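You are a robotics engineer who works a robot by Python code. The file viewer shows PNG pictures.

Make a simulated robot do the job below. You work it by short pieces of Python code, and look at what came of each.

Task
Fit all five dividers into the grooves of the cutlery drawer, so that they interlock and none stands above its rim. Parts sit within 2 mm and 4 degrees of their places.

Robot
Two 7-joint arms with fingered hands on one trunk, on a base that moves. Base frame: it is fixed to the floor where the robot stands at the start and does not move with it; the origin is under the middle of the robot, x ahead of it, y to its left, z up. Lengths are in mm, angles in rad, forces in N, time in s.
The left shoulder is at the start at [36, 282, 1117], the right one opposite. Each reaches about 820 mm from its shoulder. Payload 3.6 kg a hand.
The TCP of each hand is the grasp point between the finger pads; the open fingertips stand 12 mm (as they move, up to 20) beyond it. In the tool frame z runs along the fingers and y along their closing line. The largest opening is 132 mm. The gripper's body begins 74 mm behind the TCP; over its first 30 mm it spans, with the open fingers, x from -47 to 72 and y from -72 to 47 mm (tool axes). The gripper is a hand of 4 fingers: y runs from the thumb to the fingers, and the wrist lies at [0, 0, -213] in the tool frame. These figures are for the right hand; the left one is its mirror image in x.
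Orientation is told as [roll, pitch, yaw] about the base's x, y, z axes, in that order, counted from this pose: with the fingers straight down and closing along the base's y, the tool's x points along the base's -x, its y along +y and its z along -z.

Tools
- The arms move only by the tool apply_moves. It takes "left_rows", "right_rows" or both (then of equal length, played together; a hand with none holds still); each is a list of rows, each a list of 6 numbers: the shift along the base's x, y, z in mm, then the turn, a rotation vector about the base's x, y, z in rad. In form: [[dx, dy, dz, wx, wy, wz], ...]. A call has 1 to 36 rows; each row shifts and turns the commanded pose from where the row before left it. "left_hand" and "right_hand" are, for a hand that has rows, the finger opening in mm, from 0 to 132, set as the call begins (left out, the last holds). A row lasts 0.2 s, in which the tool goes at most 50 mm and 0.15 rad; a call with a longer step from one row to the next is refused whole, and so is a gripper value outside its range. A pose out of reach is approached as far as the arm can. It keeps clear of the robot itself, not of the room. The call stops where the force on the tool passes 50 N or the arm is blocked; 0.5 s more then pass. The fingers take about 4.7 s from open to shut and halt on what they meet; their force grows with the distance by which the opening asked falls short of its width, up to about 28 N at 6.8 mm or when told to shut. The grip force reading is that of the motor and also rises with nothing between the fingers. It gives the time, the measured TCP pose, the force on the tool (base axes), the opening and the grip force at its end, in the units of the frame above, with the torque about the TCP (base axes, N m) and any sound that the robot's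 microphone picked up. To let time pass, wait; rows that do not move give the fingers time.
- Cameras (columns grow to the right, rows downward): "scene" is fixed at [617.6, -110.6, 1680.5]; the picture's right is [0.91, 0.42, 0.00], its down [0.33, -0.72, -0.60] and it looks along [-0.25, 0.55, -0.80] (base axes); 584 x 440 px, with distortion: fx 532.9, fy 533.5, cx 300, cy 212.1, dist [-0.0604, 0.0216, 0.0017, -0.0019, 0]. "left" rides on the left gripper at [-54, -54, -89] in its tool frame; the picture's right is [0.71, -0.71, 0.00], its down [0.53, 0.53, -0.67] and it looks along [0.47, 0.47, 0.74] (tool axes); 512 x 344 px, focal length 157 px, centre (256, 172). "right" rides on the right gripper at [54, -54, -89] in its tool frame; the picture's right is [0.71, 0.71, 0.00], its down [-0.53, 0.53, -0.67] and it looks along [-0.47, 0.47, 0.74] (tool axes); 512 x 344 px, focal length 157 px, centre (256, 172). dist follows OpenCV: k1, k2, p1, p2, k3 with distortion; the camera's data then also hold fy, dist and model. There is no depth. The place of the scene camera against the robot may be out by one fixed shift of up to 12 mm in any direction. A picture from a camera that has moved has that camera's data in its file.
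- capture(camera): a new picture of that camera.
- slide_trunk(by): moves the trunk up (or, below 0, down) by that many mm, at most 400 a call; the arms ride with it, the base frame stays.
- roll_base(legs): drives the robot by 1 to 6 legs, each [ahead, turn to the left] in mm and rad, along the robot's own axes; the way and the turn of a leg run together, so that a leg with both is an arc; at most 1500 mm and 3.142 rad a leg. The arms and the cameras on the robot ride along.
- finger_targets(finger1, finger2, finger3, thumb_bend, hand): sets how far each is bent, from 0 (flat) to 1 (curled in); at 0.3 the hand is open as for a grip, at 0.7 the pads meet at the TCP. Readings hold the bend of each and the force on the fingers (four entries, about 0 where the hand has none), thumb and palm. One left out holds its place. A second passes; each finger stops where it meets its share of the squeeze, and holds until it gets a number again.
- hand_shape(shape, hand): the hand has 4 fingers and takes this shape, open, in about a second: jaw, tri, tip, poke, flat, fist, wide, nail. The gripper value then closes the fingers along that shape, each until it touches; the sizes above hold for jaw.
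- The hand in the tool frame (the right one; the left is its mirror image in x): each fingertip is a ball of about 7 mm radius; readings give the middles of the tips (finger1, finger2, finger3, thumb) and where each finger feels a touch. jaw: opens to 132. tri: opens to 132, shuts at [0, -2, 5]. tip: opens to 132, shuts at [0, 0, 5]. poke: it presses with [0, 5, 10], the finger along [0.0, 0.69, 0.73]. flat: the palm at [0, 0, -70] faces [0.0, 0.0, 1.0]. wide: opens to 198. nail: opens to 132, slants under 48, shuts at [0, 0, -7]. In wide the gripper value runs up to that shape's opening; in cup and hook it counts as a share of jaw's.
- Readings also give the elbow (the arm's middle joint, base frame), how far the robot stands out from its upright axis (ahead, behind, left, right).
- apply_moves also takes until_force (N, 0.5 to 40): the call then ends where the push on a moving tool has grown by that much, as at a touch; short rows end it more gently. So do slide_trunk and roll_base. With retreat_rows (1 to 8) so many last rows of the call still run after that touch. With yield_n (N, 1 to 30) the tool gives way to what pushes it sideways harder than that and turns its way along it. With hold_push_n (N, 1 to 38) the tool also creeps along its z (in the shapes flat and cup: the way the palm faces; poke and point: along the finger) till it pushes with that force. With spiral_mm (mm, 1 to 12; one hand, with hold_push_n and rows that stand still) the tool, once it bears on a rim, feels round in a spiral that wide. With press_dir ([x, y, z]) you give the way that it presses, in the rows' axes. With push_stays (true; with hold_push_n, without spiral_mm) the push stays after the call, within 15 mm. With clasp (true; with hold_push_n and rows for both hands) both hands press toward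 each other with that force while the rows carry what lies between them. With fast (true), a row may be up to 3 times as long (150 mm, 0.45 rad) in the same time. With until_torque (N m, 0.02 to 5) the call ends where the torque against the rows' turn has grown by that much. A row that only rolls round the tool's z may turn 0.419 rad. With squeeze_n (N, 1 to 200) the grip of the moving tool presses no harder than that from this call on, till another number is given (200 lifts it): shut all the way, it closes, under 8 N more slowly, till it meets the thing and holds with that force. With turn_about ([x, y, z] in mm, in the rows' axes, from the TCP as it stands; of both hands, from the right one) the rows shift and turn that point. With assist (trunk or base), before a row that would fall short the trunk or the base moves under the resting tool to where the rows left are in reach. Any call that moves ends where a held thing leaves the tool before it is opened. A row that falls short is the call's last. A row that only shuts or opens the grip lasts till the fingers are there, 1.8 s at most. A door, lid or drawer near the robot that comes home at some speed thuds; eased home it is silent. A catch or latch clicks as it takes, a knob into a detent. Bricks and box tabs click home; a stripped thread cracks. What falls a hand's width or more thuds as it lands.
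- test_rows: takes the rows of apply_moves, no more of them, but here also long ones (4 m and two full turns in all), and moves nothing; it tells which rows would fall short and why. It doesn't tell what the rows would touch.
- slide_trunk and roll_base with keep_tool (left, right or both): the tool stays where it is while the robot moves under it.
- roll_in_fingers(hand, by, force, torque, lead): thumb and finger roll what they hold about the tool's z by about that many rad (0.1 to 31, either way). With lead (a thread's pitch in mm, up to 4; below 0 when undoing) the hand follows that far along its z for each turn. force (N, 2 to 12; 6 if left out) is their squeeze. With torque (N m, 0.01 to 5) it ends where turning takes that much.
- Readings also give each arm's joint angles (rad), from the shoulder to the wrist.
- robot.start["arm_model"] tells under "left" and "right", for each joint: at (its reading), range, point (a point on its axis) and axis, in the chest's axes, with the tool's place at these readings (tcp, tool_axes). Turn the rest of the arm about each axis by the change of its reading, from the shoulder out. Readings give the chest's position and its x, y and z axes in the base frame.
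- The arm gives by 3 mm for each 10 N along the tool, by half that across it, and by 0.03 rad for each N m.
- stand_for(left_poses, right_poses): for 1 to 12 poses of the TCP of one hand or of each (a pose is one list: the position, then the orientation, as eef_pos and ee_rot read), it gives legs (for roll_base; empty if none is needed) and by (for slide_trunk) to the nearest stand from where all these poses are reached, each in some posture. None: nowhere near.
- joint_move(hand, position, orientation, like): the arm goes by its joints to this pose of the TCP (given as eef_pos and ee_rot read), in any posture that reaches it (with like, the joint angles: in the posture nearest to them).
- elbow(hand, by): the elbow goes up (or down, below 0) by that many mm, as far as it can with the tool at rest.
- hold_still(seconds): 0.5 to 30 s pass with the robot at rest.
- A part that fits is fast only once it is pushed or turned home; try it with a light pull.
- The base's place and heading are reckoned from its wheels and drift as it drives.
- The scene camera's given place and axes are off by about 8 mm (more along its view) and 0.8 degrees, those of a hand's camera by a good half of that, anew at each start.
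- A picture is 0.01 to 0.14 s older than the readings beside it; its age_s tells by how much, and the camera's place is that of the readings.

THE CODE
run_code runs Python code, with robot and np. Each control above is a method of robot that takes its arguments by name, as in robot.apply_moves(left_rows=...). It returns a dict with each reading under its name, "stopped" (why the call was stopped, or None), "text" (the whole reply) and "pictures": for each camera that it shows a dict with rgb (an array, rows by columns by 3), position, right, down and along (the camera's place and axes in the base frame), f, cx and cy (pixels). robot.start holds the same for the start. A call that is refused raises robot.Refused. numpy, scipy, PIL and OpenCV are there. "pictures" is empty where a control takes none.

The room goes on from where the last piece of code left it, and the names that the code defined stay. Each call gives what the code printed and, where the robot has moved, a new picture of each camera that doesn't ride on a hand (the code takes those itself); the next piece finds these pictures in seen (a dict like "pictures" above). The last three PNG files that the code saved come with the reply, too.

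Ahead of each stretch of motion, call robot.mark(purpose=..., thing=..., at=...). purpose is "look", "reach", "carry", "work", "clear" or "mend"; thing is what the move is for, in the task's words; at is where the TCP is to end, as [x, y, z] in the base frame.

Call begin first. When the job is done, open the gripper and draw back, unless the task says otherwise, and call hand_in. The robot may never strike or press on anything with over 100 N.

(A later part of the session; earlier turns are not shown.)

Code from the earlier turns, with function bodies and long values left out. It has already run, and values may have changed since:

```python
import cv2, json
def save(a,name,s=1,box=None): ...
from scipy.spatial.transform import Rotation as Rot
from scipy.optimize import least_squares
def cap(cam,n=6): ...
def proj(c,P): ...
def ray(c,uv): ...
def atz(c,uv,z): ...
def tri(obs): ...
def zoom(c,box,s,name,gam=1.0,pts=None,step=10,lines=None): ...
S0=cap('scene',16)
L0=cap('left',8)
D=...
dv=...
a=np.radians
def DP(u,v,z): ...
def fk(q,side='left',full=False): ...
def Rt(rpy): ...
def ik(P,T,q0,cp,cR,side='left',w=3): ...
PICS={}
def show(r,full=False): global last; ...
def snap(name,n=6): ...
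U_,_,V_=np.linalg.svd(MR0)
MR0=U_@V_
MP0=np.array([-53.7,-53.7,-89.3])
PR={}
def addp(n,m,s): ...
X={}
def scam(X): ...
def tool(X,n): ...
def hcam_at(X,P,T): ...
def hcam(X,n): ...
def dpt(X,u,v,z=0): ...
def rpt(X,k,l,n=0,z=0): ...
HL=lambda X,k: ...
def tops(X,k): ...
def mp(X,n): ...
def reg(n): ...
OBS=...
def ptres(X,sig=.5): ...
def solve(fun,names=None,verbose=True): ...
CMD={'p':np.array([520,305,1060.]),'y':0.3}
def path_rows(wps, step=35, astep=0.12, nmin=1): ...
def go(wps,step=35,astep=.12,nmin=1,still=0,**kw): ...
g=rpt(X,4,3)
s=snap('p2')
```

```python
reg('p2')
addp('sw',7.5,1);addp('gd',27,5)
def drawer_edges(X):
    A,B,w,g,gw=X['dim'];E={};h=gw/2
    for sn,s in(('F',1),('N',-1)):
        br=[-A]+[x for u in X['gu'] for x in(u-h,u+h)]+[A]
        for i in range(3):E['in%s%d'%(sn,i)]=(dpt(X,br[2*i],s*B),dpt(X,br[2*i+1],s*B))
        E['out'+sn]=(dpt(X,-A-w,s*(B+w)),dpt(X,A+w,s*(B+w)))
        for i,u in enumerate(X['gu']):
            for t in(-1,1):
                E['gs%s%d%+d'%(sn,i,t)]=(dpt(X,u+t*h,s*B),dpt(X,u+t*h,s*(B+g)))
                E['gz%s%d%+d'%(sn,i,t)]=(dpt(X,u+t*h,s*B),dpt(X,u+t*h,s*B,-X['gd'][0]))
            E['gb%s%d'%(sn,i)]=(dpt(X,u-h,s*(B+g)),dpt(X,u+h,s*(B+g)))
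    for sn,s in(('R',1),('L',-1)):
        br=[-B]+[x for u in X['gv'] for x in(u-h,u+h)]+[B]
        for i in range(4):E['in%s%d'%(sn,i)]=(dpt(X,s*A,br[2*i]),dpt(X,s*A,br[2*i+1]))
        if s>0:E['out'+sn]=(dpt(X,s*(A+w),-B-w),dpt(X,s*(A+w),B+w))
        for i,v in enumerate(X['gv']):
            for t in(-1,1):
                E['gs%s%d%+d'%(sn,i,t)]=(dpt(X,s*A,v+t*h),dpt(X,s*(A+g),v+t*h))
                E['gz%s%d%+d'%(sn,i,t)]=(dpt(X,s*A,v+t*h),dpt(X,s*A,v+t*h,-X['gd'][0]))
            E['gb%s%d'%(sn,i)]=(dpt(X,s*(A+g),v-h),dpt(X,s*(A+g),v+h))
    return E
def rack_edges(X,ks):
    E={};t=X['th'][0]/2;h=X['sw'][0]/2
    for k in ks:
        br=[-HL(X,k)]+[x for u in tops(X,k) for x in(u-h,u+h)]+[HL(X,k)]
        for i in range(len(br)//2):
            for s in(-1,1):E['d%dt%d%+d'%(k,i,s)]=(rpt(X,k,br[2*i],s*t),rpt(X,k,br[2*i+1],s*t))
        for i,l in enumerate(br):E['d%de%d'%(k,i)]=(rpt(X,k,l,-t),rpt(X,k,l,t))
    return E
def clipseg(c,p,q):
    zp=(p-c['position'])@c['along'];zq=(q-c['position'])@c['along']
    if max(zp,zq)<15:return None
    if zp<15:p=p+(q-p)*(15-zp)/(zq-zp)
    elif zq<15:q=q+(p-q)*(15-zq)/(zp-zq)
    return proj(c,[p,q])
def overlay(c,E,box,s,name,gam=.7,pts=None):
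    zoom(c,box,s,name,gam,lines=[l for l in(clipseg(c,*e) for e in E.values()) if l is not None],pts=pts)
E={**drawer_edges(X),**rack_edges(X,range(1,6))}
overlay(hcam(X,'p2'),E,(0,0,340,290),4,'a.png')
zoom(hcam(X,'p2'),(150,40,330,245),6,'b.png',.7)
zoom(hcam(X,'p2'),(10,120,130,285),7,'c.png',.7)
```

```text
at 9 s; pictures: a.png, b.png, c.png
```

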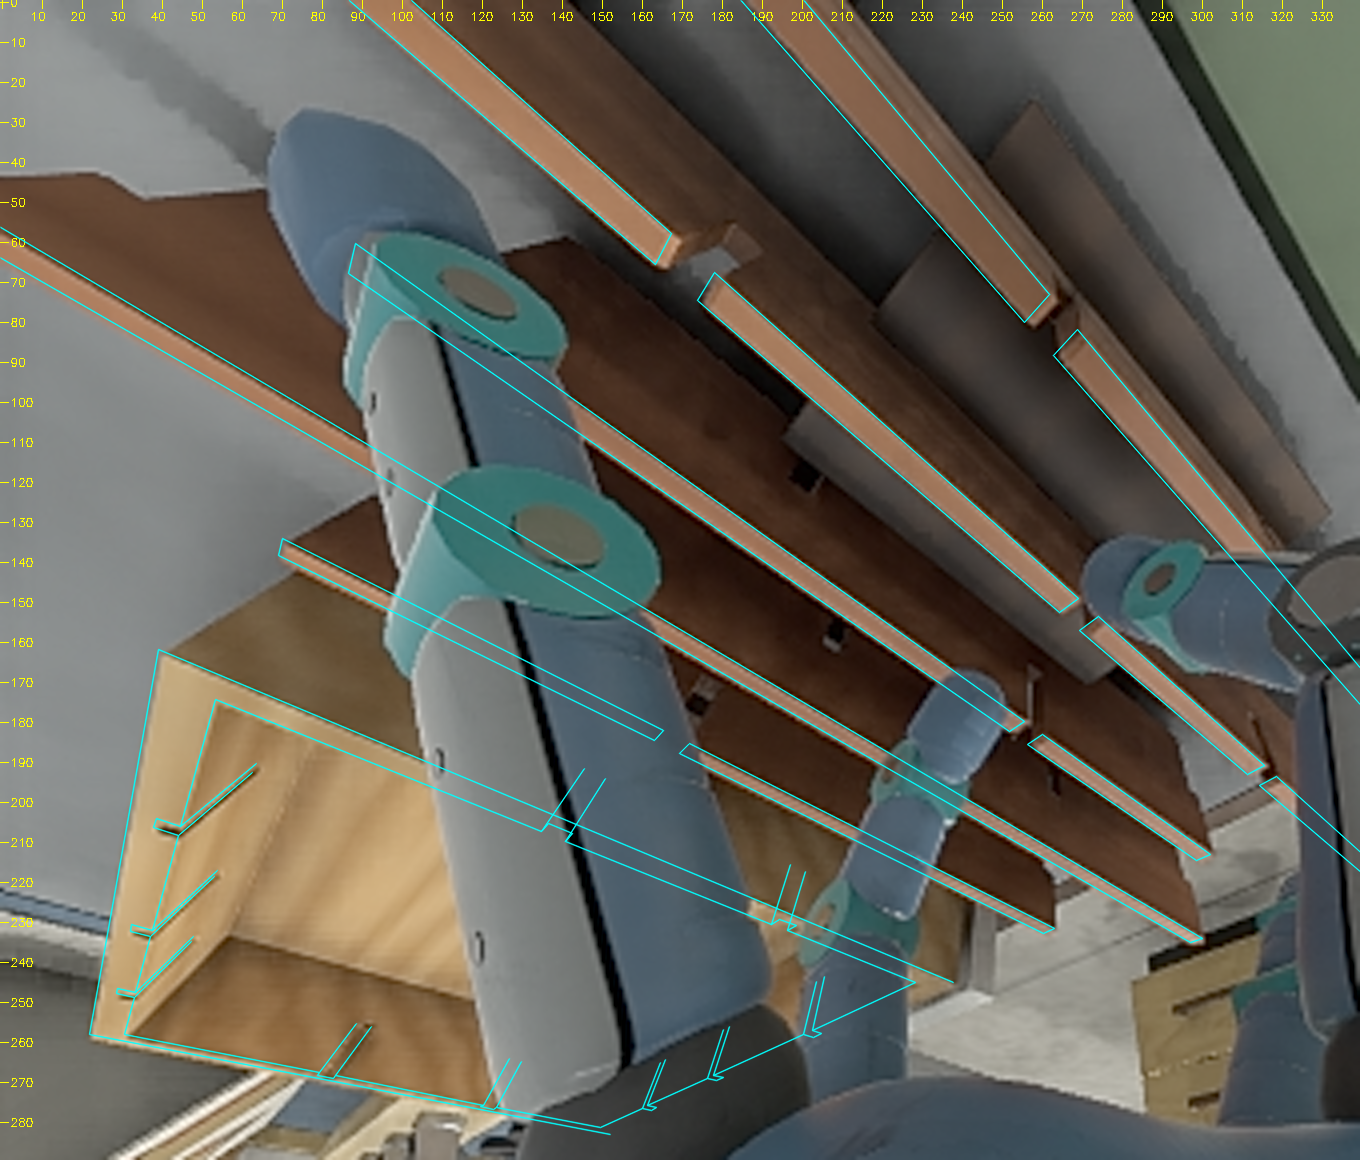

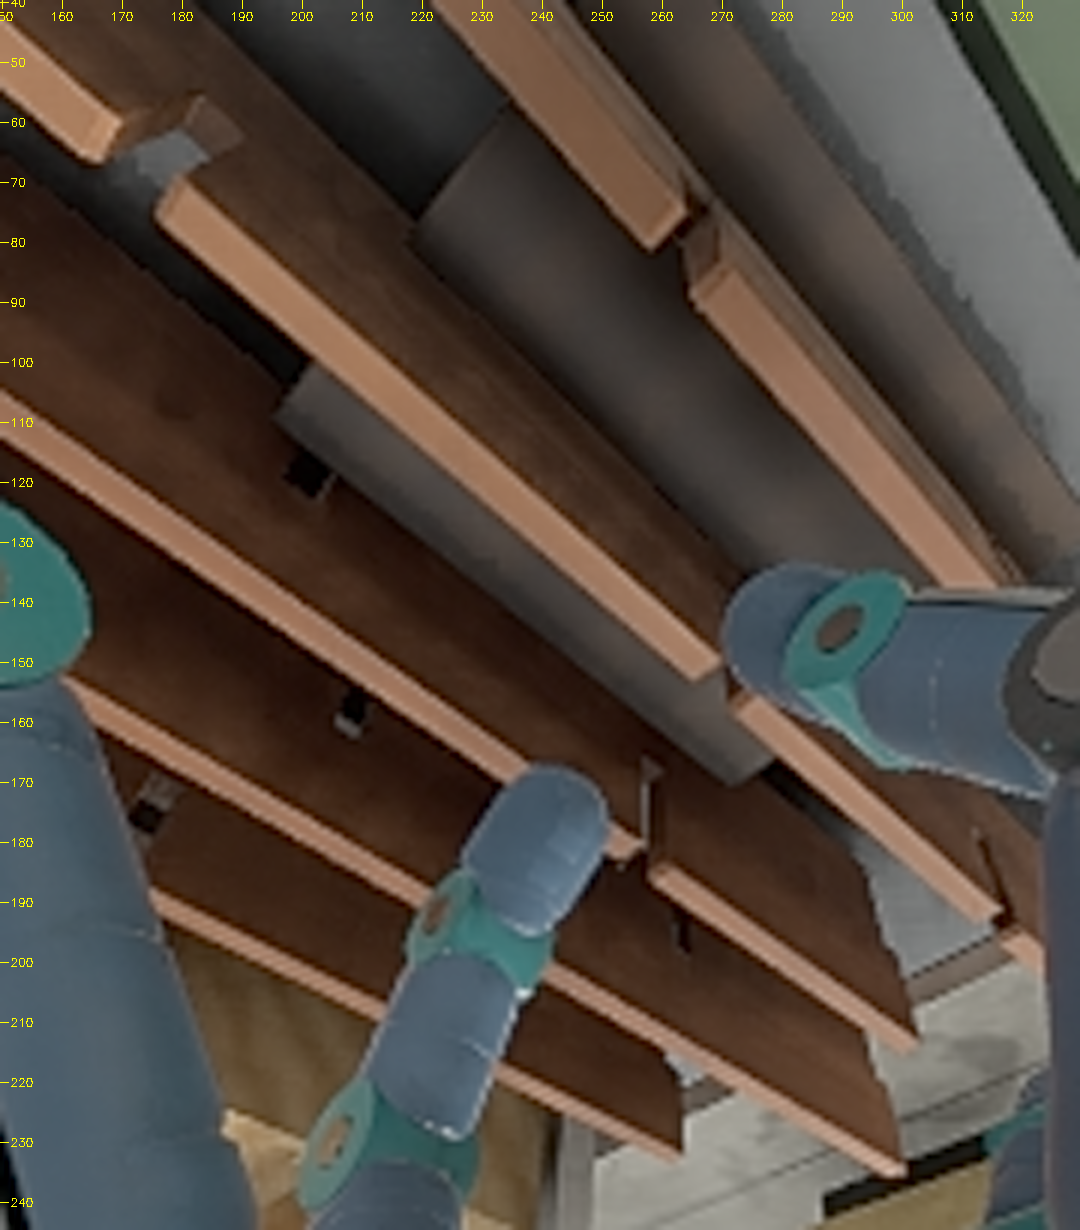

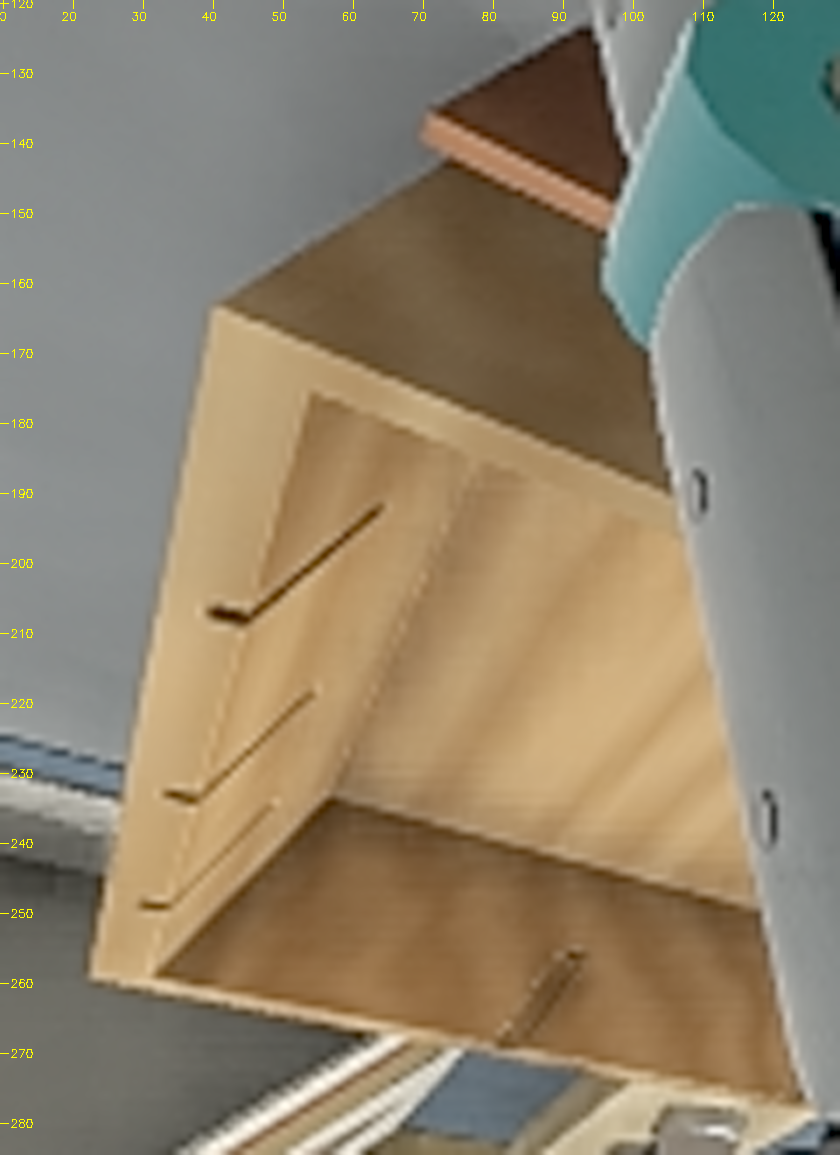

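```python
from scipy.ndimage import map_coordinates
OBS['p2']={'oNR':(40.3,163),'iNR':(54,175.5),'oFR':(22.2,259.3),'iFR':(31.3,258.8),'d1R':(70.3,137.5),'d1L':(262.7,232.4),'d2L':(299.7,235),'d3L':(301.5,214.2),'d4s2':(172,67),'d4s1':(269.8,153.7),'d4s0':(315.7,194),'d5s0':(264.6,82),'d3s0':(257.3,183.4)}
solve(ptres,verbose=False)
def inside(X,k,p):
    # unit vector from the edge into the bright top face
    if k[0]=='d':
        j=int(k[1]);t=X['d%d'%j][2];e=np.array([np.cos(t),np.sin(t),0]);n=np.array([-e[1],e[0],0])
        return -int(k[-2:])*n if k[2]=='t' else (e if int(k[3])%2==0 else -e)
    t=X['dr'][3];e=np.array([np.cos(t),np.sin(t),0]);n=np.array([-e[1],e[0],0])
    out={'F':n,'N':-n,'R':e,'L':-e}
    if k[:2] in('in','gb'):return out[k[2]]
    if k[:3]=='out':return -out[k[3]]
    return int(k[-2:])*(e if k[2] in'FN' else n)
def samp(img,P): return np.stack([map_coordinates(img[...,i],[P[...,1],P[...,0]],order=1,mode='nearest') for i in range(3)],-1)
def meas_edge(c,p,q,ins,rng=1.5,thr=12,mask=None,pol=1,wood=True,mg=1.5):
    img=c['rgb'];H,Wd=img.shape[:2]
    ts=np.linspace(0,1,800);P=p+ts[:,None]*(q-p);ok=(P-c['position'])@c['along']>15
    if ok.sum()<2:return []
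    P=P[ok];ts=ts[ok];uv=proj(c,P);sl=np.r_[0,np.cumsum(np.linalg.norm(np.diff(uv,axis=0),axis=1))]
    if sl[-1]<2*mg:return []
    out=[];off=np.arange(-rng-1.5,rng+1.51,.125)
    n_=max(1,int((sl[-1]-2*mg)/1.5))
    for s_ in mg+(np.arange(n_)+.5)/n_*(sl[-1]-2*mg):
        i=min(max(np.searchsorted(sl,s_),1),len(sl)-2);x=uv[i]
        if not(3<x[0]<Wd-4 and 3<x[1]<H-4):continue
        if mask is not None and mask[int(round(x[1])),int(round(x[0]))]:continue
        d=uv[i+1]-uv[i-1];d/=np.linalg.norm(d);n=np.array([-d[1],d[0]])
        if (proj(c,P[i]+ins)[0]-x)@n<0:n=-n
        pr=np.mean([samp(img,x+off[:,None]*n+t*d) for t in(-.5,0,.5)],0)
        R_=pr[:,0];g=pol*(R_[8:]-R_[:-8]);o=off[4:-4];m=np.abs(o)<=rng;j=np.argmax(np.where(m,g,-999))
        if g[j]<thr or abs(o[j])>=rng-.01:continue
        w=np.clip(g-.5*g[j],0,None)*(np.abs(o-o[j])<1.01);oo=(w*o).sum()/w.sum()
        ci=samp(img,(x+(oo+1)*n)[None])[0]
        if wood and ci[0]-ci[2]<25:continue
        out.append((ts[i],*(x+oo*n),*n))
    return out
def handmask(c,poly=None):
    im=c['rgb'];m=((im[...,2]-im[...,0]>14)).astype(np.uint8)
    if poly:
        for p in poly:cv2.fillPoly(m,[np.array(p,np.int32)],1)
    return cv2.dilate(m,np.ones((5,5),np.uint8))>0
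F1=[(66,45),(74,26),(100,29),(120,48),(141,78),(150,120),(165,140),(162,153),(193,240),(203,265),(200,344),(128,344),(124,278),(102,170),(95,160),(96,135),(85,90),(72,72)]
PALM=[(128,344),(150,300),(200,265),(200,235),(212,220),(218,190),(228,175),(240,166),(252,175),(242,200),(230,235),(228,270),(305,275),(305,245),(322,215),(324,172),(296,167),(271,150),(275,135),(298,134),(330,136),(355,135),(375,165),(403,255),(412,300),(450,344)]
EO={}
def alledges(X,ks=range(1,6)):return {**drawer_edges(X),**rack_edges(X,ks)}
def measure(n,ks=range(1,6),mask=None,rng=1.5,skip=()):
    c=scam(X) if n=='S' else hcam(X,n);o={}
    for k,(p,q) in alledges(X,ks).items():
        if k[:2]=='gz' or any(k.startswith(s) for s in skip):continue
        m=meas_edge(c,p,q,inside(X,k,p),mask=mask,rng=rng)
        if m:o[k]=np.array(m)
    EO[n]=o
def eres1(c,e,m):
    return ((proj(c,e[0]+m[:,:1]*(e[1]-e[0]))-m[:,1:3])*m[:,3:5]).sum(1)
def rob(r,s=.35): return np.sign(r)*s*np.sqrt(np.log1p((r/s)**2))
addp('bias',[0,0],.2)
def edres(X):
    E=alledges(X);out=[]
    for n,o in EO.items():
        if not o:continue
        c=scam(X) if n=='S' else hcam(X,n);b=X['bias'][0 if n=='S' else 1]
        P=np.concatenate([E[k][0]+m[:,:1]*(E[k][1]-E[k][0]) for k,m in o.items()]);M=np.concatenate(list(o.values()))
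        w=np.concatenate([np.full(len(m),1/np.sqrt(.3**2+.06**2*len(m))) for m in o.values()])
        out.append(w*rob(((proj(c,P)-M[:,1:3])*M[:,3:5]).sum(1)-b))
    return np.concatenate(out)
MASK={'S':None,'s':handmask(L0),'p0':handmask(PICS['p0']['L'],[F1]),'p1':handmask(PICS['p1']['L']),'p2':handmask(PICS['p2']['L'],[F1,PALM])}
import time;t=time.time()
for n in MASK:measure(n,mask=MASK[n])
solve(lambda X:np.r_[ptres(X,.6),edres(X)]);print(time.time()-t)
E=alledges(X)
for n,o in EO.items():
    c=scam(X) if n=='S' else hcam(X,n)
    print(n,X.get('e_'+n),{k:(len(m),round(float(np.median(eres1(c,E[k],m))),2)) for k,m in o.items()})
zoom(hcam(X,'p2'),(0,0,340,290),4,'a.png',.7,pts=np.concatenate(list(EO['p2'].values()))[:,1:3])
```

```text
rms 0.28959707479356794
S [-1.7658, 2.6132, 4.7597, 0.0064, 0.0003, -0.0085] +- [3.3994, 2.653, 3.2443, 0.0012, 0.0013, 0.0031]
M [-1.6351, 1.2581, 0.5547, -0.002, 0.0014, 0.0031] +- [2.2645, 2.1472, 2.8257, 0.001, 0.0011, 0.0031]
dr [501.6707, 593.2658, 885.7741, 0.353] +- [1.6928, 1.8134, 2.9012, 0.0031]
dim [120.4, 170.4591, 11.7075, 5.7271, 7.538] +- [0.2727, 0.4036, 0.0952, 0.1647, 0.2919]
gu [-49.934, 34.9937] +- [0.6464, 0.1665]
gv [-85.0647, 15.3036, 100.0708] +- [0.2718, 0.2296, 0.3443]
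zt [881.9671] +- [2.8992]
hl [124.989, 175.6159] +- [0.3176, 0.5074]
th [5.8213] +- [0.0553]
d1 [577.6185, 368.7961, 0.3786] +- [2.0797, 1.9438, 0.0032]
d2 [591.9964, 333.6022, 0.3787] +- [2.1925, 1.9823, 0.0031]
d3 [605.602, 298.0007, 0.3784] +- [2.2344, 2.0162, 0.0031]
d4 [620.0932, 262.6921, 0.3784] +- [2.3159, 2.0556, 0.0031]
d5 [633.7964, 227.2542, 0.3787] +- [2.3938, 2.1064, 0.0031]
pp [-0.4199, -0.1251] +- [0.187, 0.1915]
sw [7.4668] +- [0.1915]
gd [27.0] +- [5.0]
bias [0.0484, 0.0898] +- [0.0213, 0.0247]
2.3342697620391846
S None {'inF0': (18, 0.05), 'inF1': (21, 0.11), 'inF2': (22, 0.01), 'outF': (64, 0.14), 'gbF0': (1, 0.18), 'gbF1': (1, 0.09), 'inN0': (22, 0.04), 'inN1': (11, -0.11), 'inN2': (18, -0.05), 'outN': (97, 0.02), 'gbN0': (1, 0.17), 'gbN1': (1, -0.33), 'inR0': (17, -0.18), 'inR1': (2, 0.36), 'inR2': (6, 0.07), 'inR3': (9, 0.13), 'outR': (93, 0.08), 'gsR0-1': (1, 0.15), 'gsR0+1': (1, 0.3), 'gbR0': (1, -0.01), 'inL0': (22, 0.06), 'inL1': (22, 0.11), 'inL2': (16, -0.06), 'inL3': (12, 0.06), 'gsL0-1': (1, 0.24), 'gsL0+1': (1, -0.01), 'gbL0': (1, 0.11), 'd1t0-1': (58, 0.05), 'd1t0+1': (58, 0.13), 'd1t1-1': (31, 0.17), 'd1t1+1': (31, 0.02), 'd1e0': (1, 0.07), 'd1e1': (1, -0.28), 'd1e2': (1, -0.05), 'd1e3': (1, 0.24), 'd2t0-1': (137, 0.06), 'd2t0+1': (121, 0.02), 'd2e0': (1, -0.14), 'd3t0-1': (33, 0.06), 'd3t0+1': (33, 0.08), 'd3t1-1': (61, 0.06), 'd3t1+1': (61, 0.09), 'd3e0': (1, -0.01), 'd3e1': (1, -0.22), 'd3e2': (1, 0.24), 'd3e3': (1, 0.18), 'd4t0-1': (27, 0.03), 'd4t0+1': (27, 0.03), 'd4t1-1': (30, 0.06), 'd4t1+1': (30, 0.02), 'd4t2-1': (36, 0.08), 'd4t2+1': (36, 0.07), 'd4t3-1': (34, 0.02), 'd4t3+1': (34, 0.12), 'd4e0': (1, 0.03), 'd4e1': (1, -0.22), 'd4e2': (1, 0.04), 'd4e3': (1, -0.34), 'd4e4': (1, 0.13), 'd4e5': (1, -0.07), 'd4e6': (1, 0.19), 'd5t0-1':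 (65, -0.04), 'd5t0+1': (65, -0.03), 'd5t1-1': (35, 0.03), 'd5t1+1': (34, 0.08), 'd5e0': (1, -0.05), 'd5e1': (1, 0.0), 'd5e2': (1, 0.46), 'd5e3': (1, 0.11)}
s [ 0.27 -0.37  0.    0.    0.    0.  ] {'inF1': (9, 0.0), 'inF2': (26, -0.01), 'outF': (42, -0.13), 'gbF1': (1, 0.05), 'inR1': (22, 0.13), 'inR2': (14, 0.09), 'inR3': (16, 0.22), 'outR': (79, 0.2), 'gsR1-1': (1, 0.09), 'gsR1+1': (1, 0.04), 'gbR1': (1, -0.04), 'gsR2-1': (1, 0.19), 'gsR2+1': (1, -0.19), 'gbR2': (1, -0.05), 'inL0': (28, 0.04), 'inL1': (14, 0.15), 'gsL0-1': (1, 0.2), 'gsL0+1': (1, -0.03), 'gbL0': (1, 0.18)}
p0 [ 0.16  0.01  0.24  0.   -0.   -0.  ] {'inF0': (9, 0.06), 'inF2': (2, -0.12), 'outF': (2, -0.97), 'inN0': (21, 0.18), 'outN': (15, 0.15), 'inR1': (32, 0.16), 'inR2': (13, 0.06), 'inR3': (10, 0.2), 'outR': (87, 0.13), 'gsR1-1': (1, -0.01), 'gsR1+1': (1, 0.06), 'gbR1': (1, 0.01), 'gsR2-1': (1, -0.01), 'gsR2+1': (1, 0.18), 'gbR2': (1, -0.31), 'inL0': (33, 0.11), 'inL1': (25, 0.12), 'inL2': (14, 0.0), 'inL3': (9, 0.11), 'gsL0-1': (1, 0.07), 'gsL0+1': (1, 0.18), 'gbL0': (1, 0.3)}
p1 [-0.25 -0.25 -0.2  -0.    0.    0.  ] {'inF2': (7, 0.08), 'outF': (13, 0.11), 'inN0': (21, 0.18), 'inN1': (26, -0.02), 'inN2': (26, 0.05), 'outN': (109, 0.04), 'gbN0': (1, 0.03), 'gsN1-1': (1, 0.09), 'gsN1+1': (1, -0.06), 'gbN1': (2, -0.02), 'inR3': (5, 0.01), 'outR': (19, 0.07), 'inL0': (18, 0.17), 'inL1': (16, 0.04), 'inL2': (10, 0.03), 'inL3': (1, 0.16), 'd1t0-1': (68, 0.06), 'd1t0+1': (67, 0.06), 'd1t1-1': (56, 0.11), 'd1t1+1': (48, 0.13), 'd1e1': (1, -0.02), 'd1e2': (1, 0.2), 'd2t0-1': (124, 0.08), 'd2t0+1': (125, 0.12), 'd3t0-1': (38, 0.06), 'd3t0+1': (37, 0.01), 'd3t1-1': (38, 0.18), 'd3t1+1': (42, 0.21), 'd3e0': (1, -0.21), 'd3e1': (1, -0.4), 'd3e2': (1, -0.08), 'd4t0-1': (27, 0.04), 'd4t0+1': (27, 0.02), 'd4t1-1':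 (42, 0.15), 'd4t1+1': (41, 0.16), 'd4e0': (1, 0.2), 'd4e1': (1, 0.38), 'd4e2': (1, -0.28), 'd4e3': (2, -0.16), 'd5t0-1': (34, -0.03), 'd5t0+1': (38, -0.1), 'd5e0': (1, 0.08)}
p2 [ 0.07  0.26 -0.05 -0.   -0.   -0.  ] {'inF1': (23, 0.22), 'inF2': (31, 0.14), 'outF': (46, 0.16), 'gbF1': (1, 0.15), 'inN2': (17, 0.01), 'outN': (53, 0.01), 'gbN0': (1, 0.13), 'inR0': (18, -0.01), 'inR1': (9, 0.15), 'inR2': (3, 0.27), 'inR3': (1, 0.09), 'outR': (59, 0.06), 'gsR0-1': (2, 0.25), 'gsR0+1': (2, 0.14), 'gsR1-1': (1, -0.03), 'gsR1+1': (1, 0.02), 'gsR2-1': (1, 0.19), 'gsR2+1': (1, -0.17), 'd1t0-1': (43, 0.09), 'd1t0+1': (35, 0.07), 'd1t1-1': (15, 0.09), 'd1t1+1': (16, 0.1), 'd1e3': (1, 0.1), 'd2t0-1': (148, 0.15), 'd2t0+1': (110, 0.16), 'd2e0': (1, 0.48), 'd3t0-1': (32, 0.08), 'd3t0+1': (31, 0.11), 'd3t1-1': (71, 0.23), 'd3t1+1': (65, 0.19), 'd3e0': (1, -0.06), 'd3e1': (1, -0.67), 'd3e2': (1, 0.01), 'd4t0+1': (3, -0.12), 'd4t1-1': (26, 0.07), 'd4t1+1': (34, 0.1), 'd4t2-1': (79, 0.09), 'd4t2+1': (77, 0.08), 'd4t3-1': (54, 0.18), 'd4t3+1': (63, 0.14), 'd4e1': (1, -0.93), 'd4e2': (1, 0.11), 'd4e4': (1, -0.64), 'd4e5': (3, 0.16), 'd5t0-1': (42, -0.12), 'd5t0+1': (36, -0.04), 'd5t1-1': (39, 0.06), 'd5t1+1': (68, 0.03), 'd5e1': (3, 1.28), 'd5e2': (4, 0.19)}
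at 9 s; pictures: a.png
```

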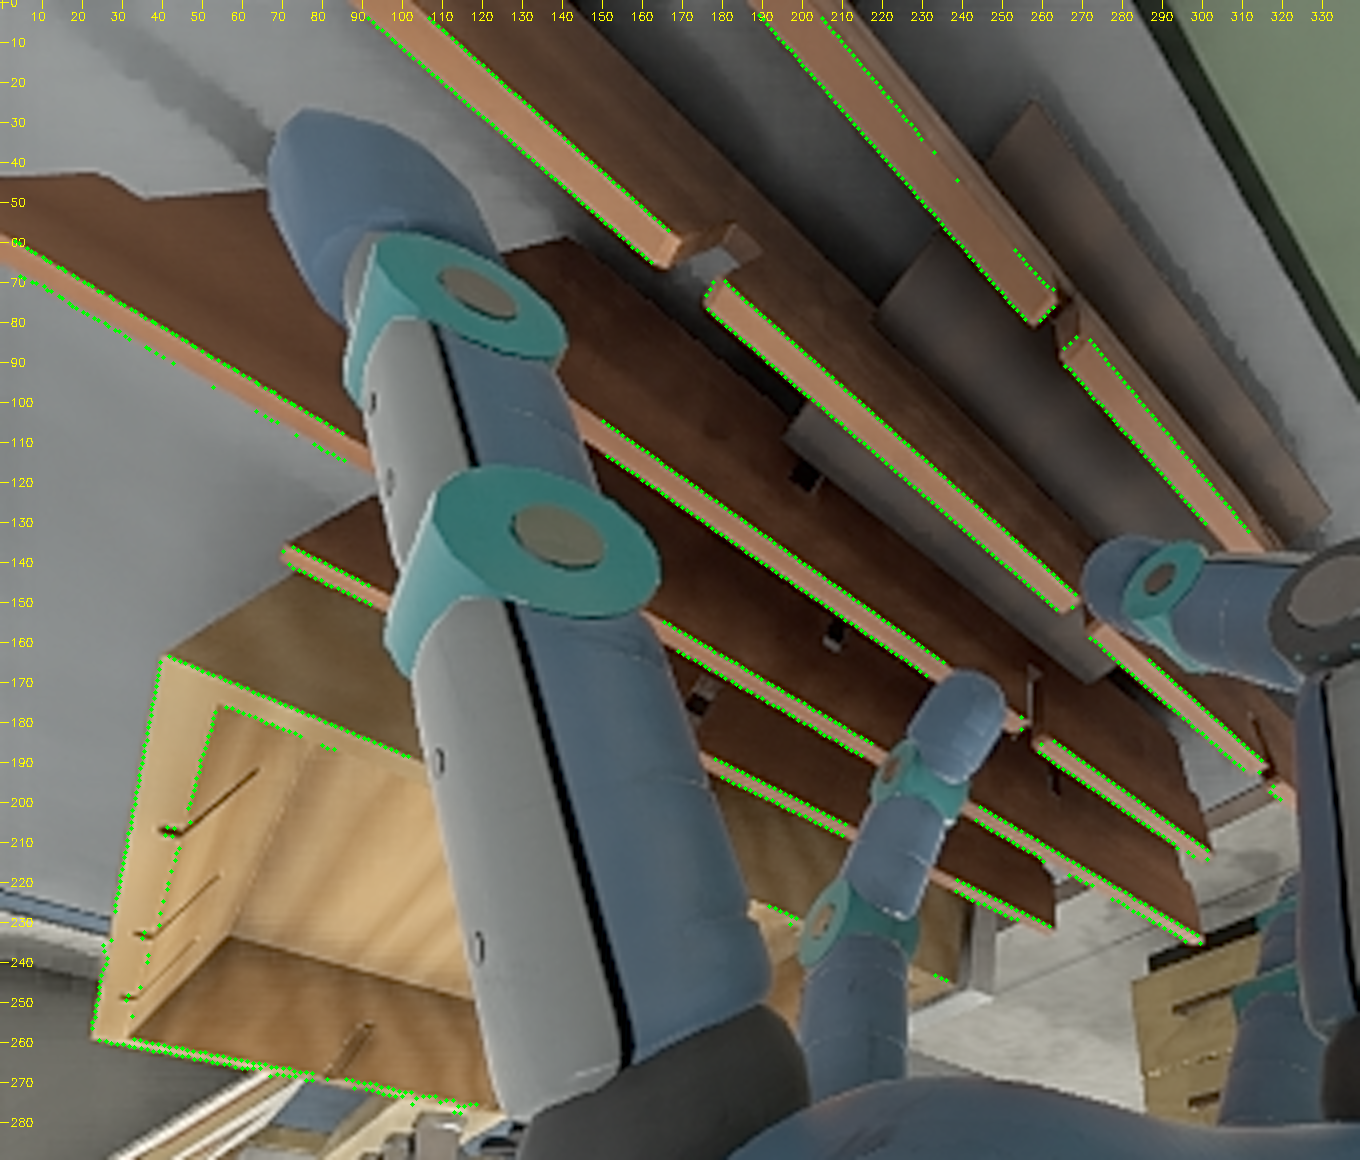

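```python
def ball(c,P,r):
    d=P-c['position'];D_=np.linalg.norm(d);d=d/D_;e1=np.cross(d,[0,0,1.]);e1/=np.linalg.norm(e1);e2=np.cross(d,e1);t=np.linspace(0,2*np.pi,40)
    return proj(c,P+(r/np.sqrt(1-r*r/D_**2))*(np.cos(t)[:,None]*e1+np.sin(t)[:,None]*e2))
c=hcam_at(X,np.zeros(3),np.eye(3));c['rgb']=PICS['p2']['L']['rgb']
zoom(c,(210,120,320,210),10,'a.png',.7,lines=[ball(c,np.array(p),7) for p in([0,20,4.8],[0,-20,4.8])])
c['rgb']=L0['rgb']
zoom(c,(120,50,410,230),5,'b.png',.7,lines=[ball(c,np.array(p),7) for p in([0,73,5.],[0,-73,5.],[73,0,5.],[-73,0,5.])])
```

```text
at 9 s; pictures: a.png, b.png
```

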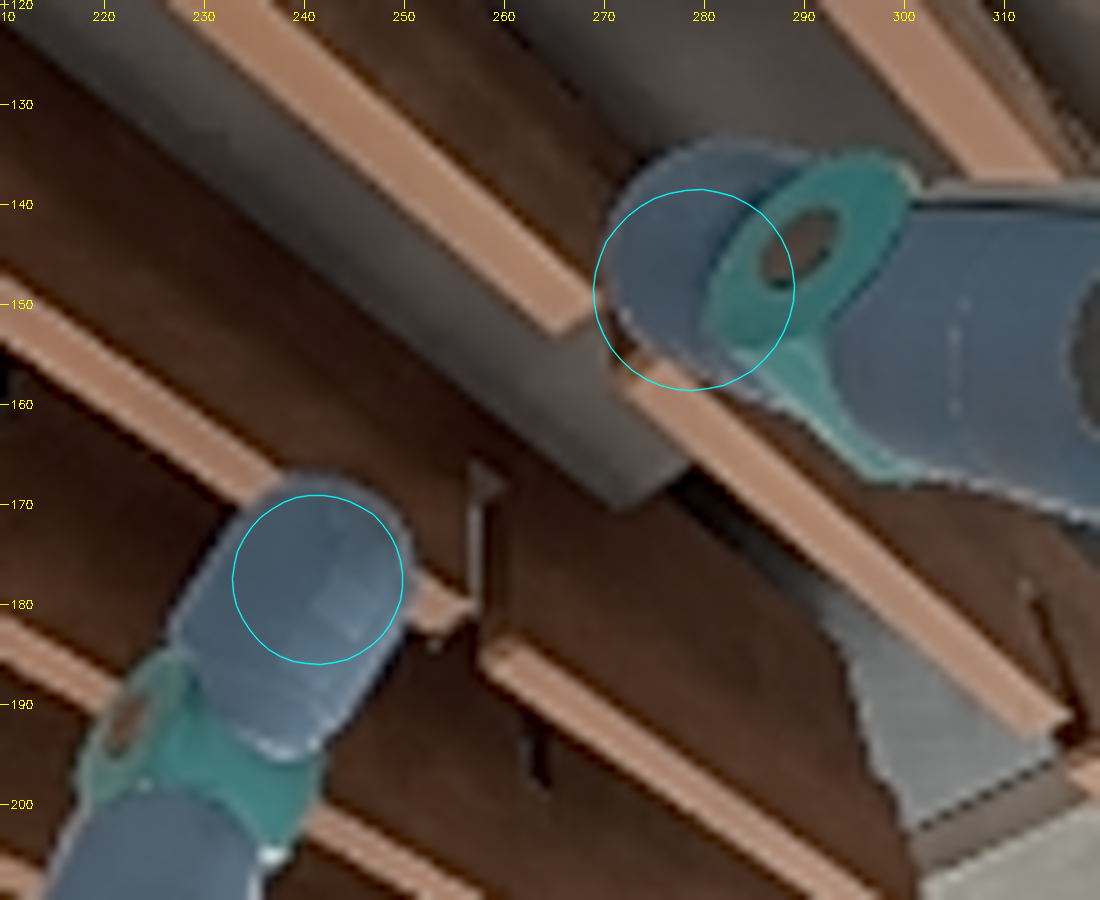

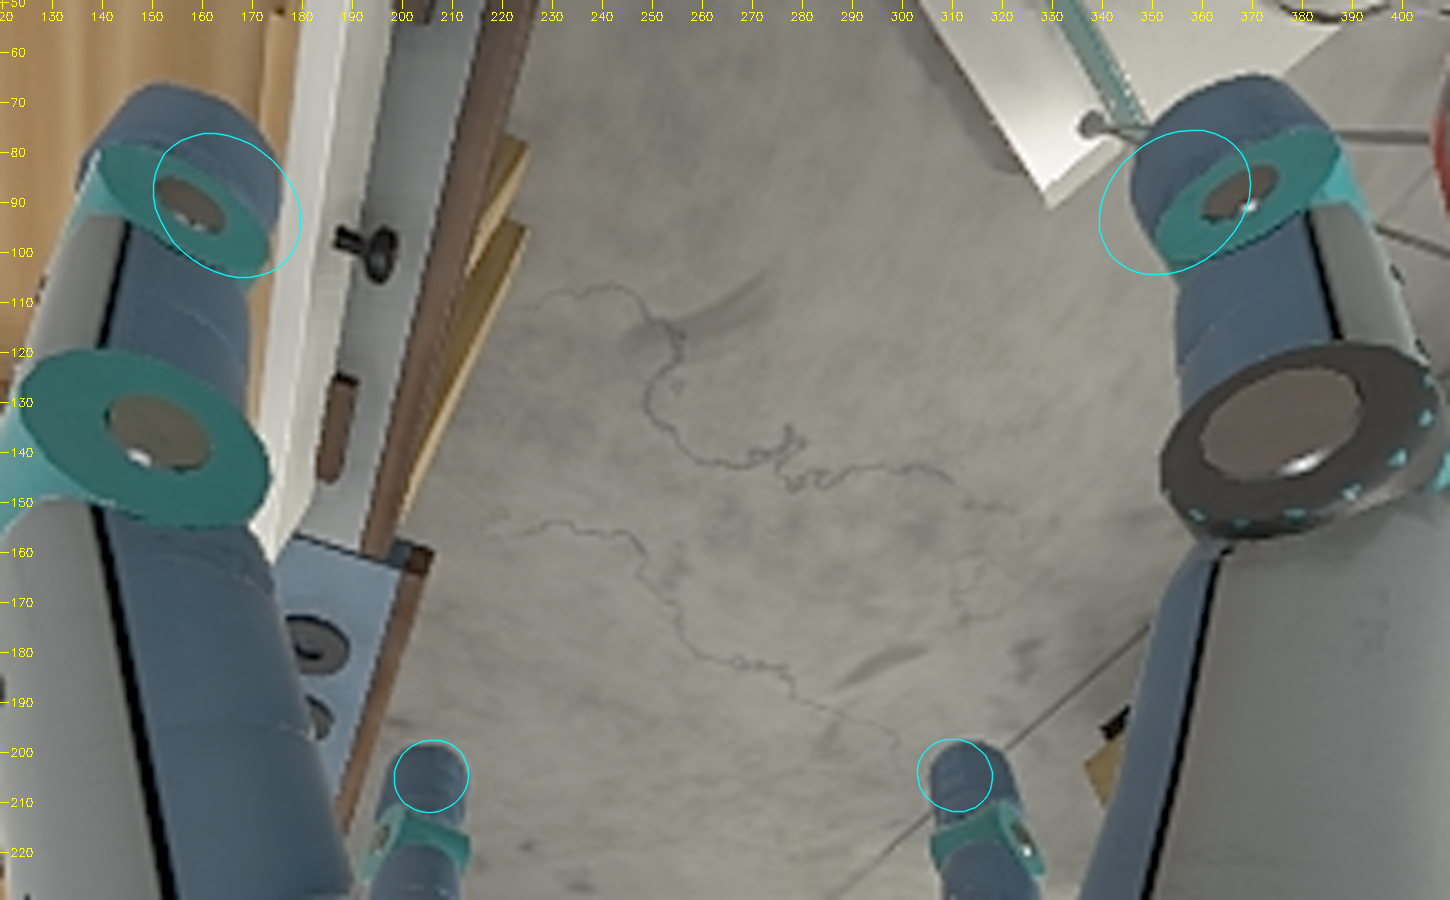

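```python
g=rpt(X,4,3)
r=go([(g[0],g[1],888,.3785,8),(g[0],g[1],876,.3785,1.5)],until_force=2.5)
print(r['text'])
s=snap('p3');save(s['L']['rgb'],'l.png',2)
```

```text
t 12.5 stop stopped in row 13 (left hand): the force on the tool changed by as much as was asked; the commanded pose now lies on the row's line, as far along as the tool got pos [622.6, 264.6, 877.6] rot [-0.003, 0.004, 0.382] F [-0.9, 0.7, 0.6] T [0.02, 0.04, 0.01] w 27.2 g 0.1
    left joints allow a turn about the tool's z of [2.443, -3.491]
    stopped in row 13 (left hand) the force on the tool changed by as much as was asked; the commanded pose now lies on the row's line, as far along as the tool got
time_s: 12.5
left_eef_pos: [622.6, 264.6, 877.6]
left_ee_rot: [-0.003, 0.004, 0.382]
left_wrist_force: [-0.9, 0.7, 0.6]
left_wrist_torque: [0.02, 0.04, 0.01]
left_width: 27.2
left_gripper_force: 0.1
left_shape: tip
left_bend: [0.04, 0.62, 0.02, 0.61]
left_finger forces: [0.0, 0.0, 0.0, 0.0, 0.0, 0.0]
left_fingertips: [[-97.3, 0.4, -10.9], [0.6, 20.7, 5.4], [98.0, -0.4, -11.5], [-0.9, -19.4, 4.9]]
left_joint angles: [1.372, 0.846, -1.251, 1.264, -1.59, 1.496, -0.501]
left_elbow: [383.5, 424.5, 1113.6]
right_eef_pos: [345.1, 13.1, 1087.7]
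right_ee_rot: [0.001, 0.001, 0.001]
right_wrist_force: [0.7, -0.7, -0.4]
right_wrist_torque: [0.01, 0.01, 0.0]
right_width: 131.9
right_gripper_force: 0.1
right_shape: jaw
right_bend: [0.3, 0.3, 0.3, 0.3]
right_finger forces: [0.0, 0.0, 0.0, 0.1, 0.0, 0.1]
right_fingertips: [[72.1, 0.1, 5.2], [0.5, 71.7, 4.7], [-72.2, -0.2, 5.3], [-0.3, -73.8, 4.8]]
right_joint angles: [1.815, 0.407, -0.93, 1.848, 1.894, -1.841, 0.33]
right_elbow: [408.6, -256.5, 1216.7]
left joints allow a turn about the tool's z of: [2.443, -3.491]
trunk travel left (down, up): [-392.0, 284.0]
robot x, y, heading: [53.1, -1.1, 0.002]
stands out: [669.0, 254.0, 491.0, 345.0]
chest position: [65.6, 0.3, 1115.8]
chest axes: [[0.9991, -0.0001, -0.0426], [0.0001, 1.0, -0.0001], [0.0426, 0.0001, 0.9991]]
stopped in row 13 (left hand): the force on the tool changed by as much as was asked; the commanded pose now lies on the row's line, as far along as the tool got
at 14 s; pictures: scene, l.png
```

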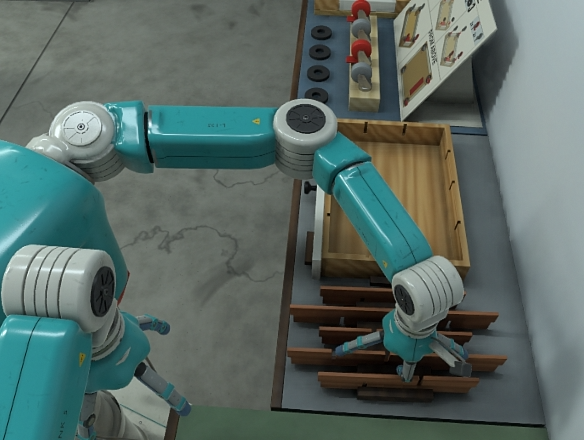

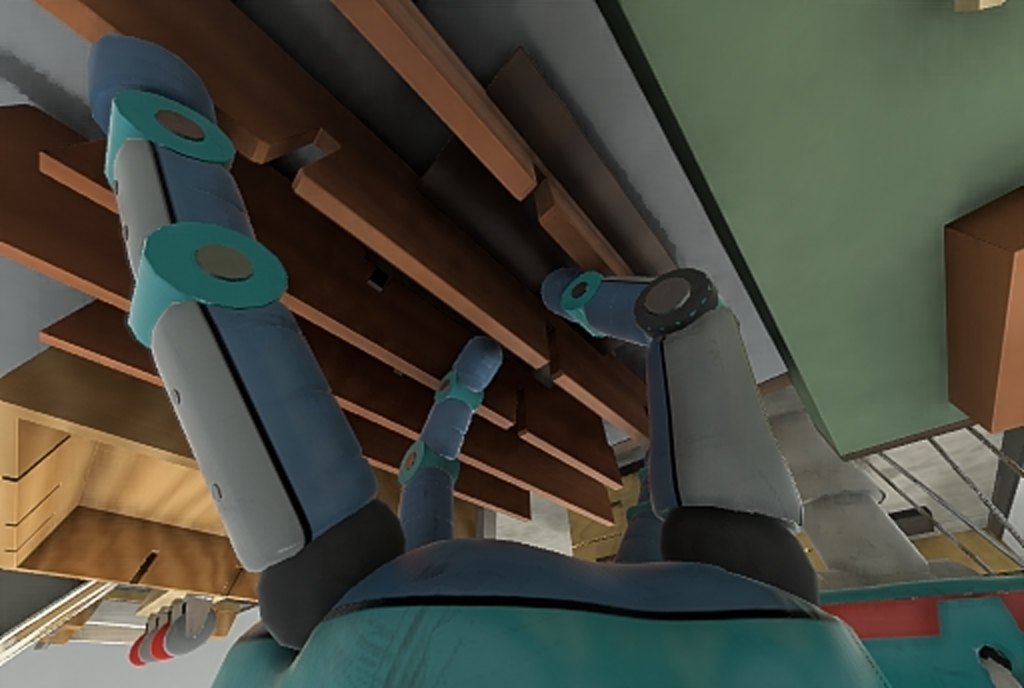

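```python
CMD['p']=np.array([g[0],g[1],878.])
r=robot.apply_moves(left_rows=[[0]*6]*2,left_hand=0);show(r)
print(r['left_fingertips'],r['left_bend'],r['left_finger forces'])
s=snap('p4');save(s['L']['rgb'],'l.png',2)
```

```text
t 15.9 stop None pos [623.5, 264.9, 877.5] rot [-0.001, 0.002, 0.385] F [-0.5, 0.7, 0.5] T [0.03, 0.02, -0.04] w 2.6 g 28.3
    left_mean force [0.01, 0.26, 0.12]
    left_touch [[-93.9, -0.4, -2.8], [-0.3, 3.0, 4.8], [93.9, 0.4, -3.2], [-0.6, -3.4, 3.9]]
    left joints allow a turn about the tool's z of [2.443, -3.491]
[[-94.0, -0.2, -7.5], [-0.3, 6.6, 5.0], [94.3, 0.1, -7.7], [-0.1, -6.9, 4.1]] [0.08, 0.71, 0.08, 0.68] [2.1, 25.6, 2.0, 0.0, 25.4, 0.0]
at 16 s; pictures: scene, l.png
```

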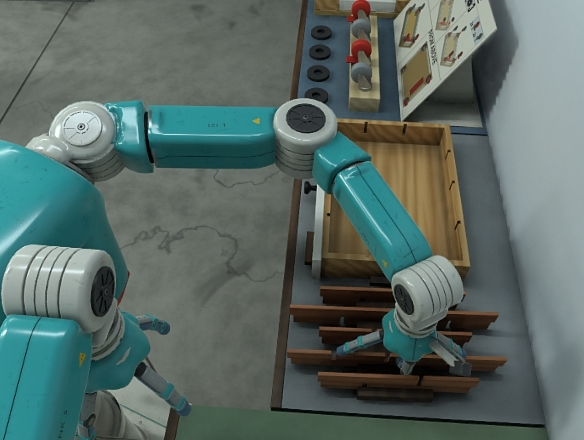

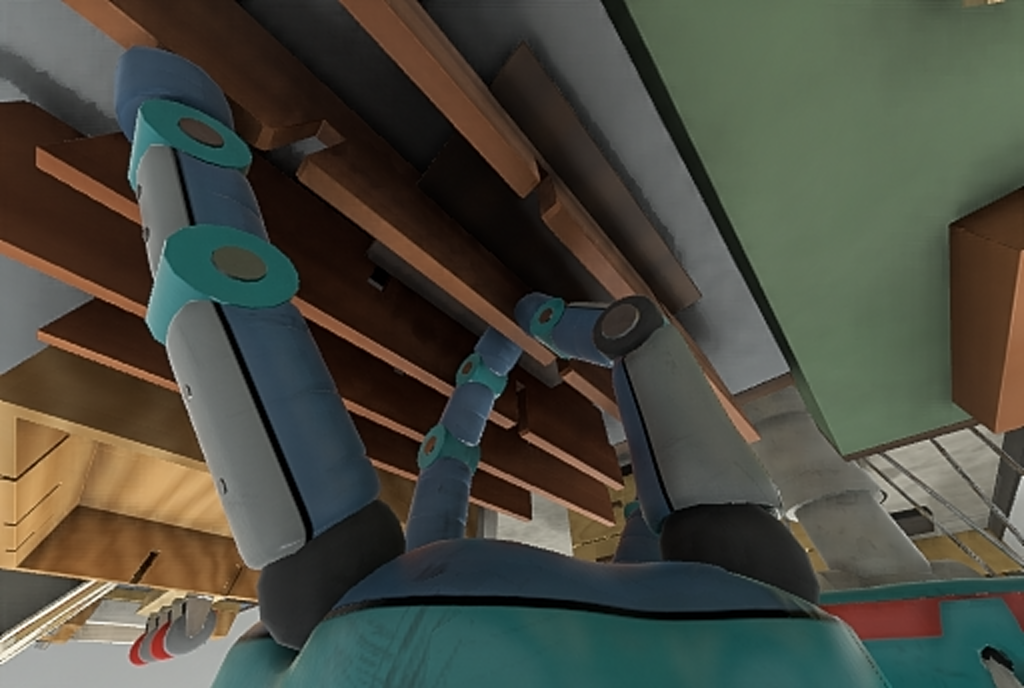

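```python
tg=dpt(X,X['gu'][0],-3);ty=X['dr'][3]-np.pi/2
wps=[(g[0],g[1],910,.3785,11),(g[0],g[1],965,.3785,20),(g[0]-8,g[1]+16,980,.32,30),(tg[0]+4,tg[1]-8,972,ty+.04,30),(tg[0],tg[1],948,ty,14)]
rows,_,_=path_rows(wps);print(len(rows),robot.test_rows(left_rows=rows)['text'])
if 'every row' in robot.test_rows(left_rows=rows)['text']:
    robot.mark(purpose='carry',thing='long divider with slots on top',at=[float(tg[0]),float(tg[1]),882])
    go(wps);print(last['left_fingertips'],last['left_finger forces'],last['left_joint angles'])
    s=snap('p5');save(s['L']['rgb'],'l.png',2)
```

```text
22 every row is in reach
left fingertips at the last pose, as now bent (base frame): [[489.0, 486.0, 956.0], [462.0, 576.0, 943.0], [424.0, 662.0, 956.0], [450.0, 572.0, 944.0]]
t 20.8 stop None pos [454.1, 574.8, 948.2] rot [0.001, 0.0, -1.222] F [1.0, 0.3, -0.8] T [-0.01, -0.01, 0.01] w 2.6 g 27.7
    left_touch [[-93.6, -0.6, -2.5], [-0.3, 2.8, 4.5], [93.7, -0.2, -3.2], [0.5, -2.7, 4.3]]
    left joints allow a turn about the tool's z of [0.349, -5.585]
[[-94.0, -0.2, -7.5], [-0.3, 6.6, 5.0], [94.3, 0.1, -7.7], [-0.1, -6.9, 4.1]] [2.2, 24.8, 2.1, 0.0, 25.7, 0.0] [1.028, 1.751, -1.082, 1.602, -1.34, 1.443, -2.676]
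at 21 s; pictures: scene, l.png
```

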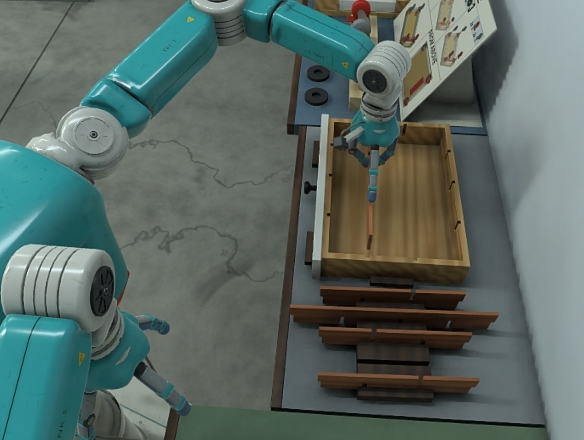

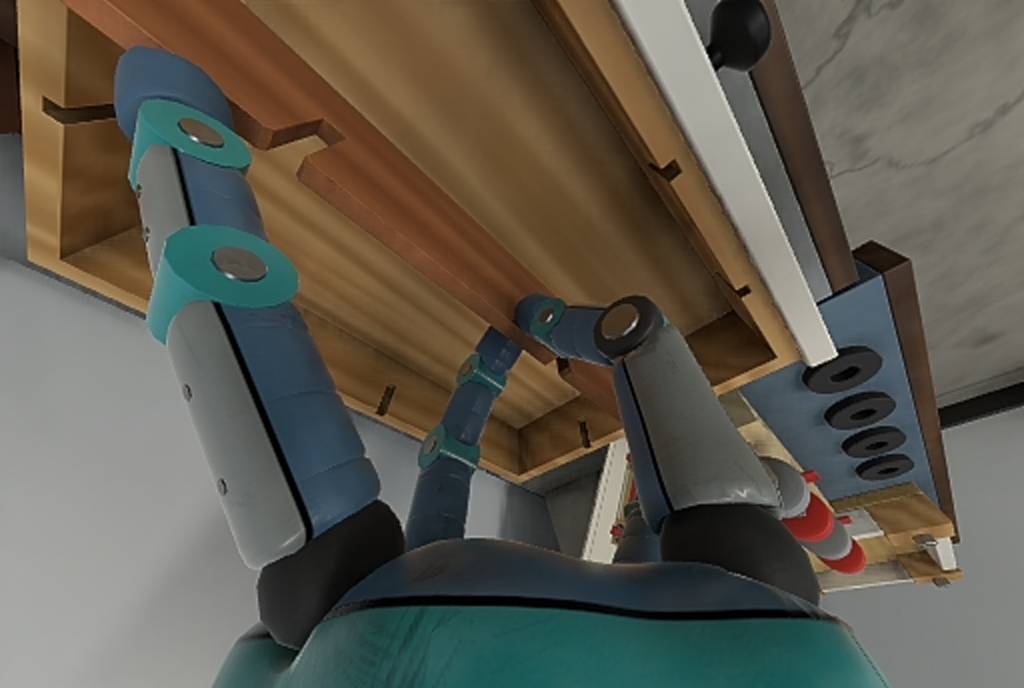

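```python
for n in('p3','p4','p5'):reg(n)
F1c=[(57,45),(62,24),(80,23),(102,35),(116,55),(127,78),(135,120),(150,140),(147,153),(191,245),(203,265),(200,344),(128,344),(124,282),(80,172),(72,158),(74,130),(62,90),(64,70)]
PALMc=[(128,344),(150,300),(202,265),(207,225),(228,188),(245,163),(262,175),(250,200),(240,230),(233,268),(305,275),(312,250),(320,250),(308,205),(305,184),(275,178),(256,158),(262,146),(280,148),(310,148),(325,148),(338,165),(392,250),(412,300),(450,344)]
MASK['p3']=handmask(PICS['p3']['L'],[F1c,[(43,40),(50,17),(90,27),(150,140),(125,283),(62,160)],PALM])
MASK['p4']=handmask(PICS['p4']['L'],[F1c,PALMc]);MASK['p5']=handmask(PICS['p5']['L'],[F1c,PALMc])
overlay(hcam(X,'p5'),drawer_edges(X),(0,0,430,260),3,'a.png')
zoom(hcam(X,'p5'),(20,0,330,220),4,'b.png',.7)
zoom(PICS['p5']['S'],(330,110,420,270),7,'c.png',.8)
```

```text
at 21 s; pictures: a.png, b.png, c.png
```

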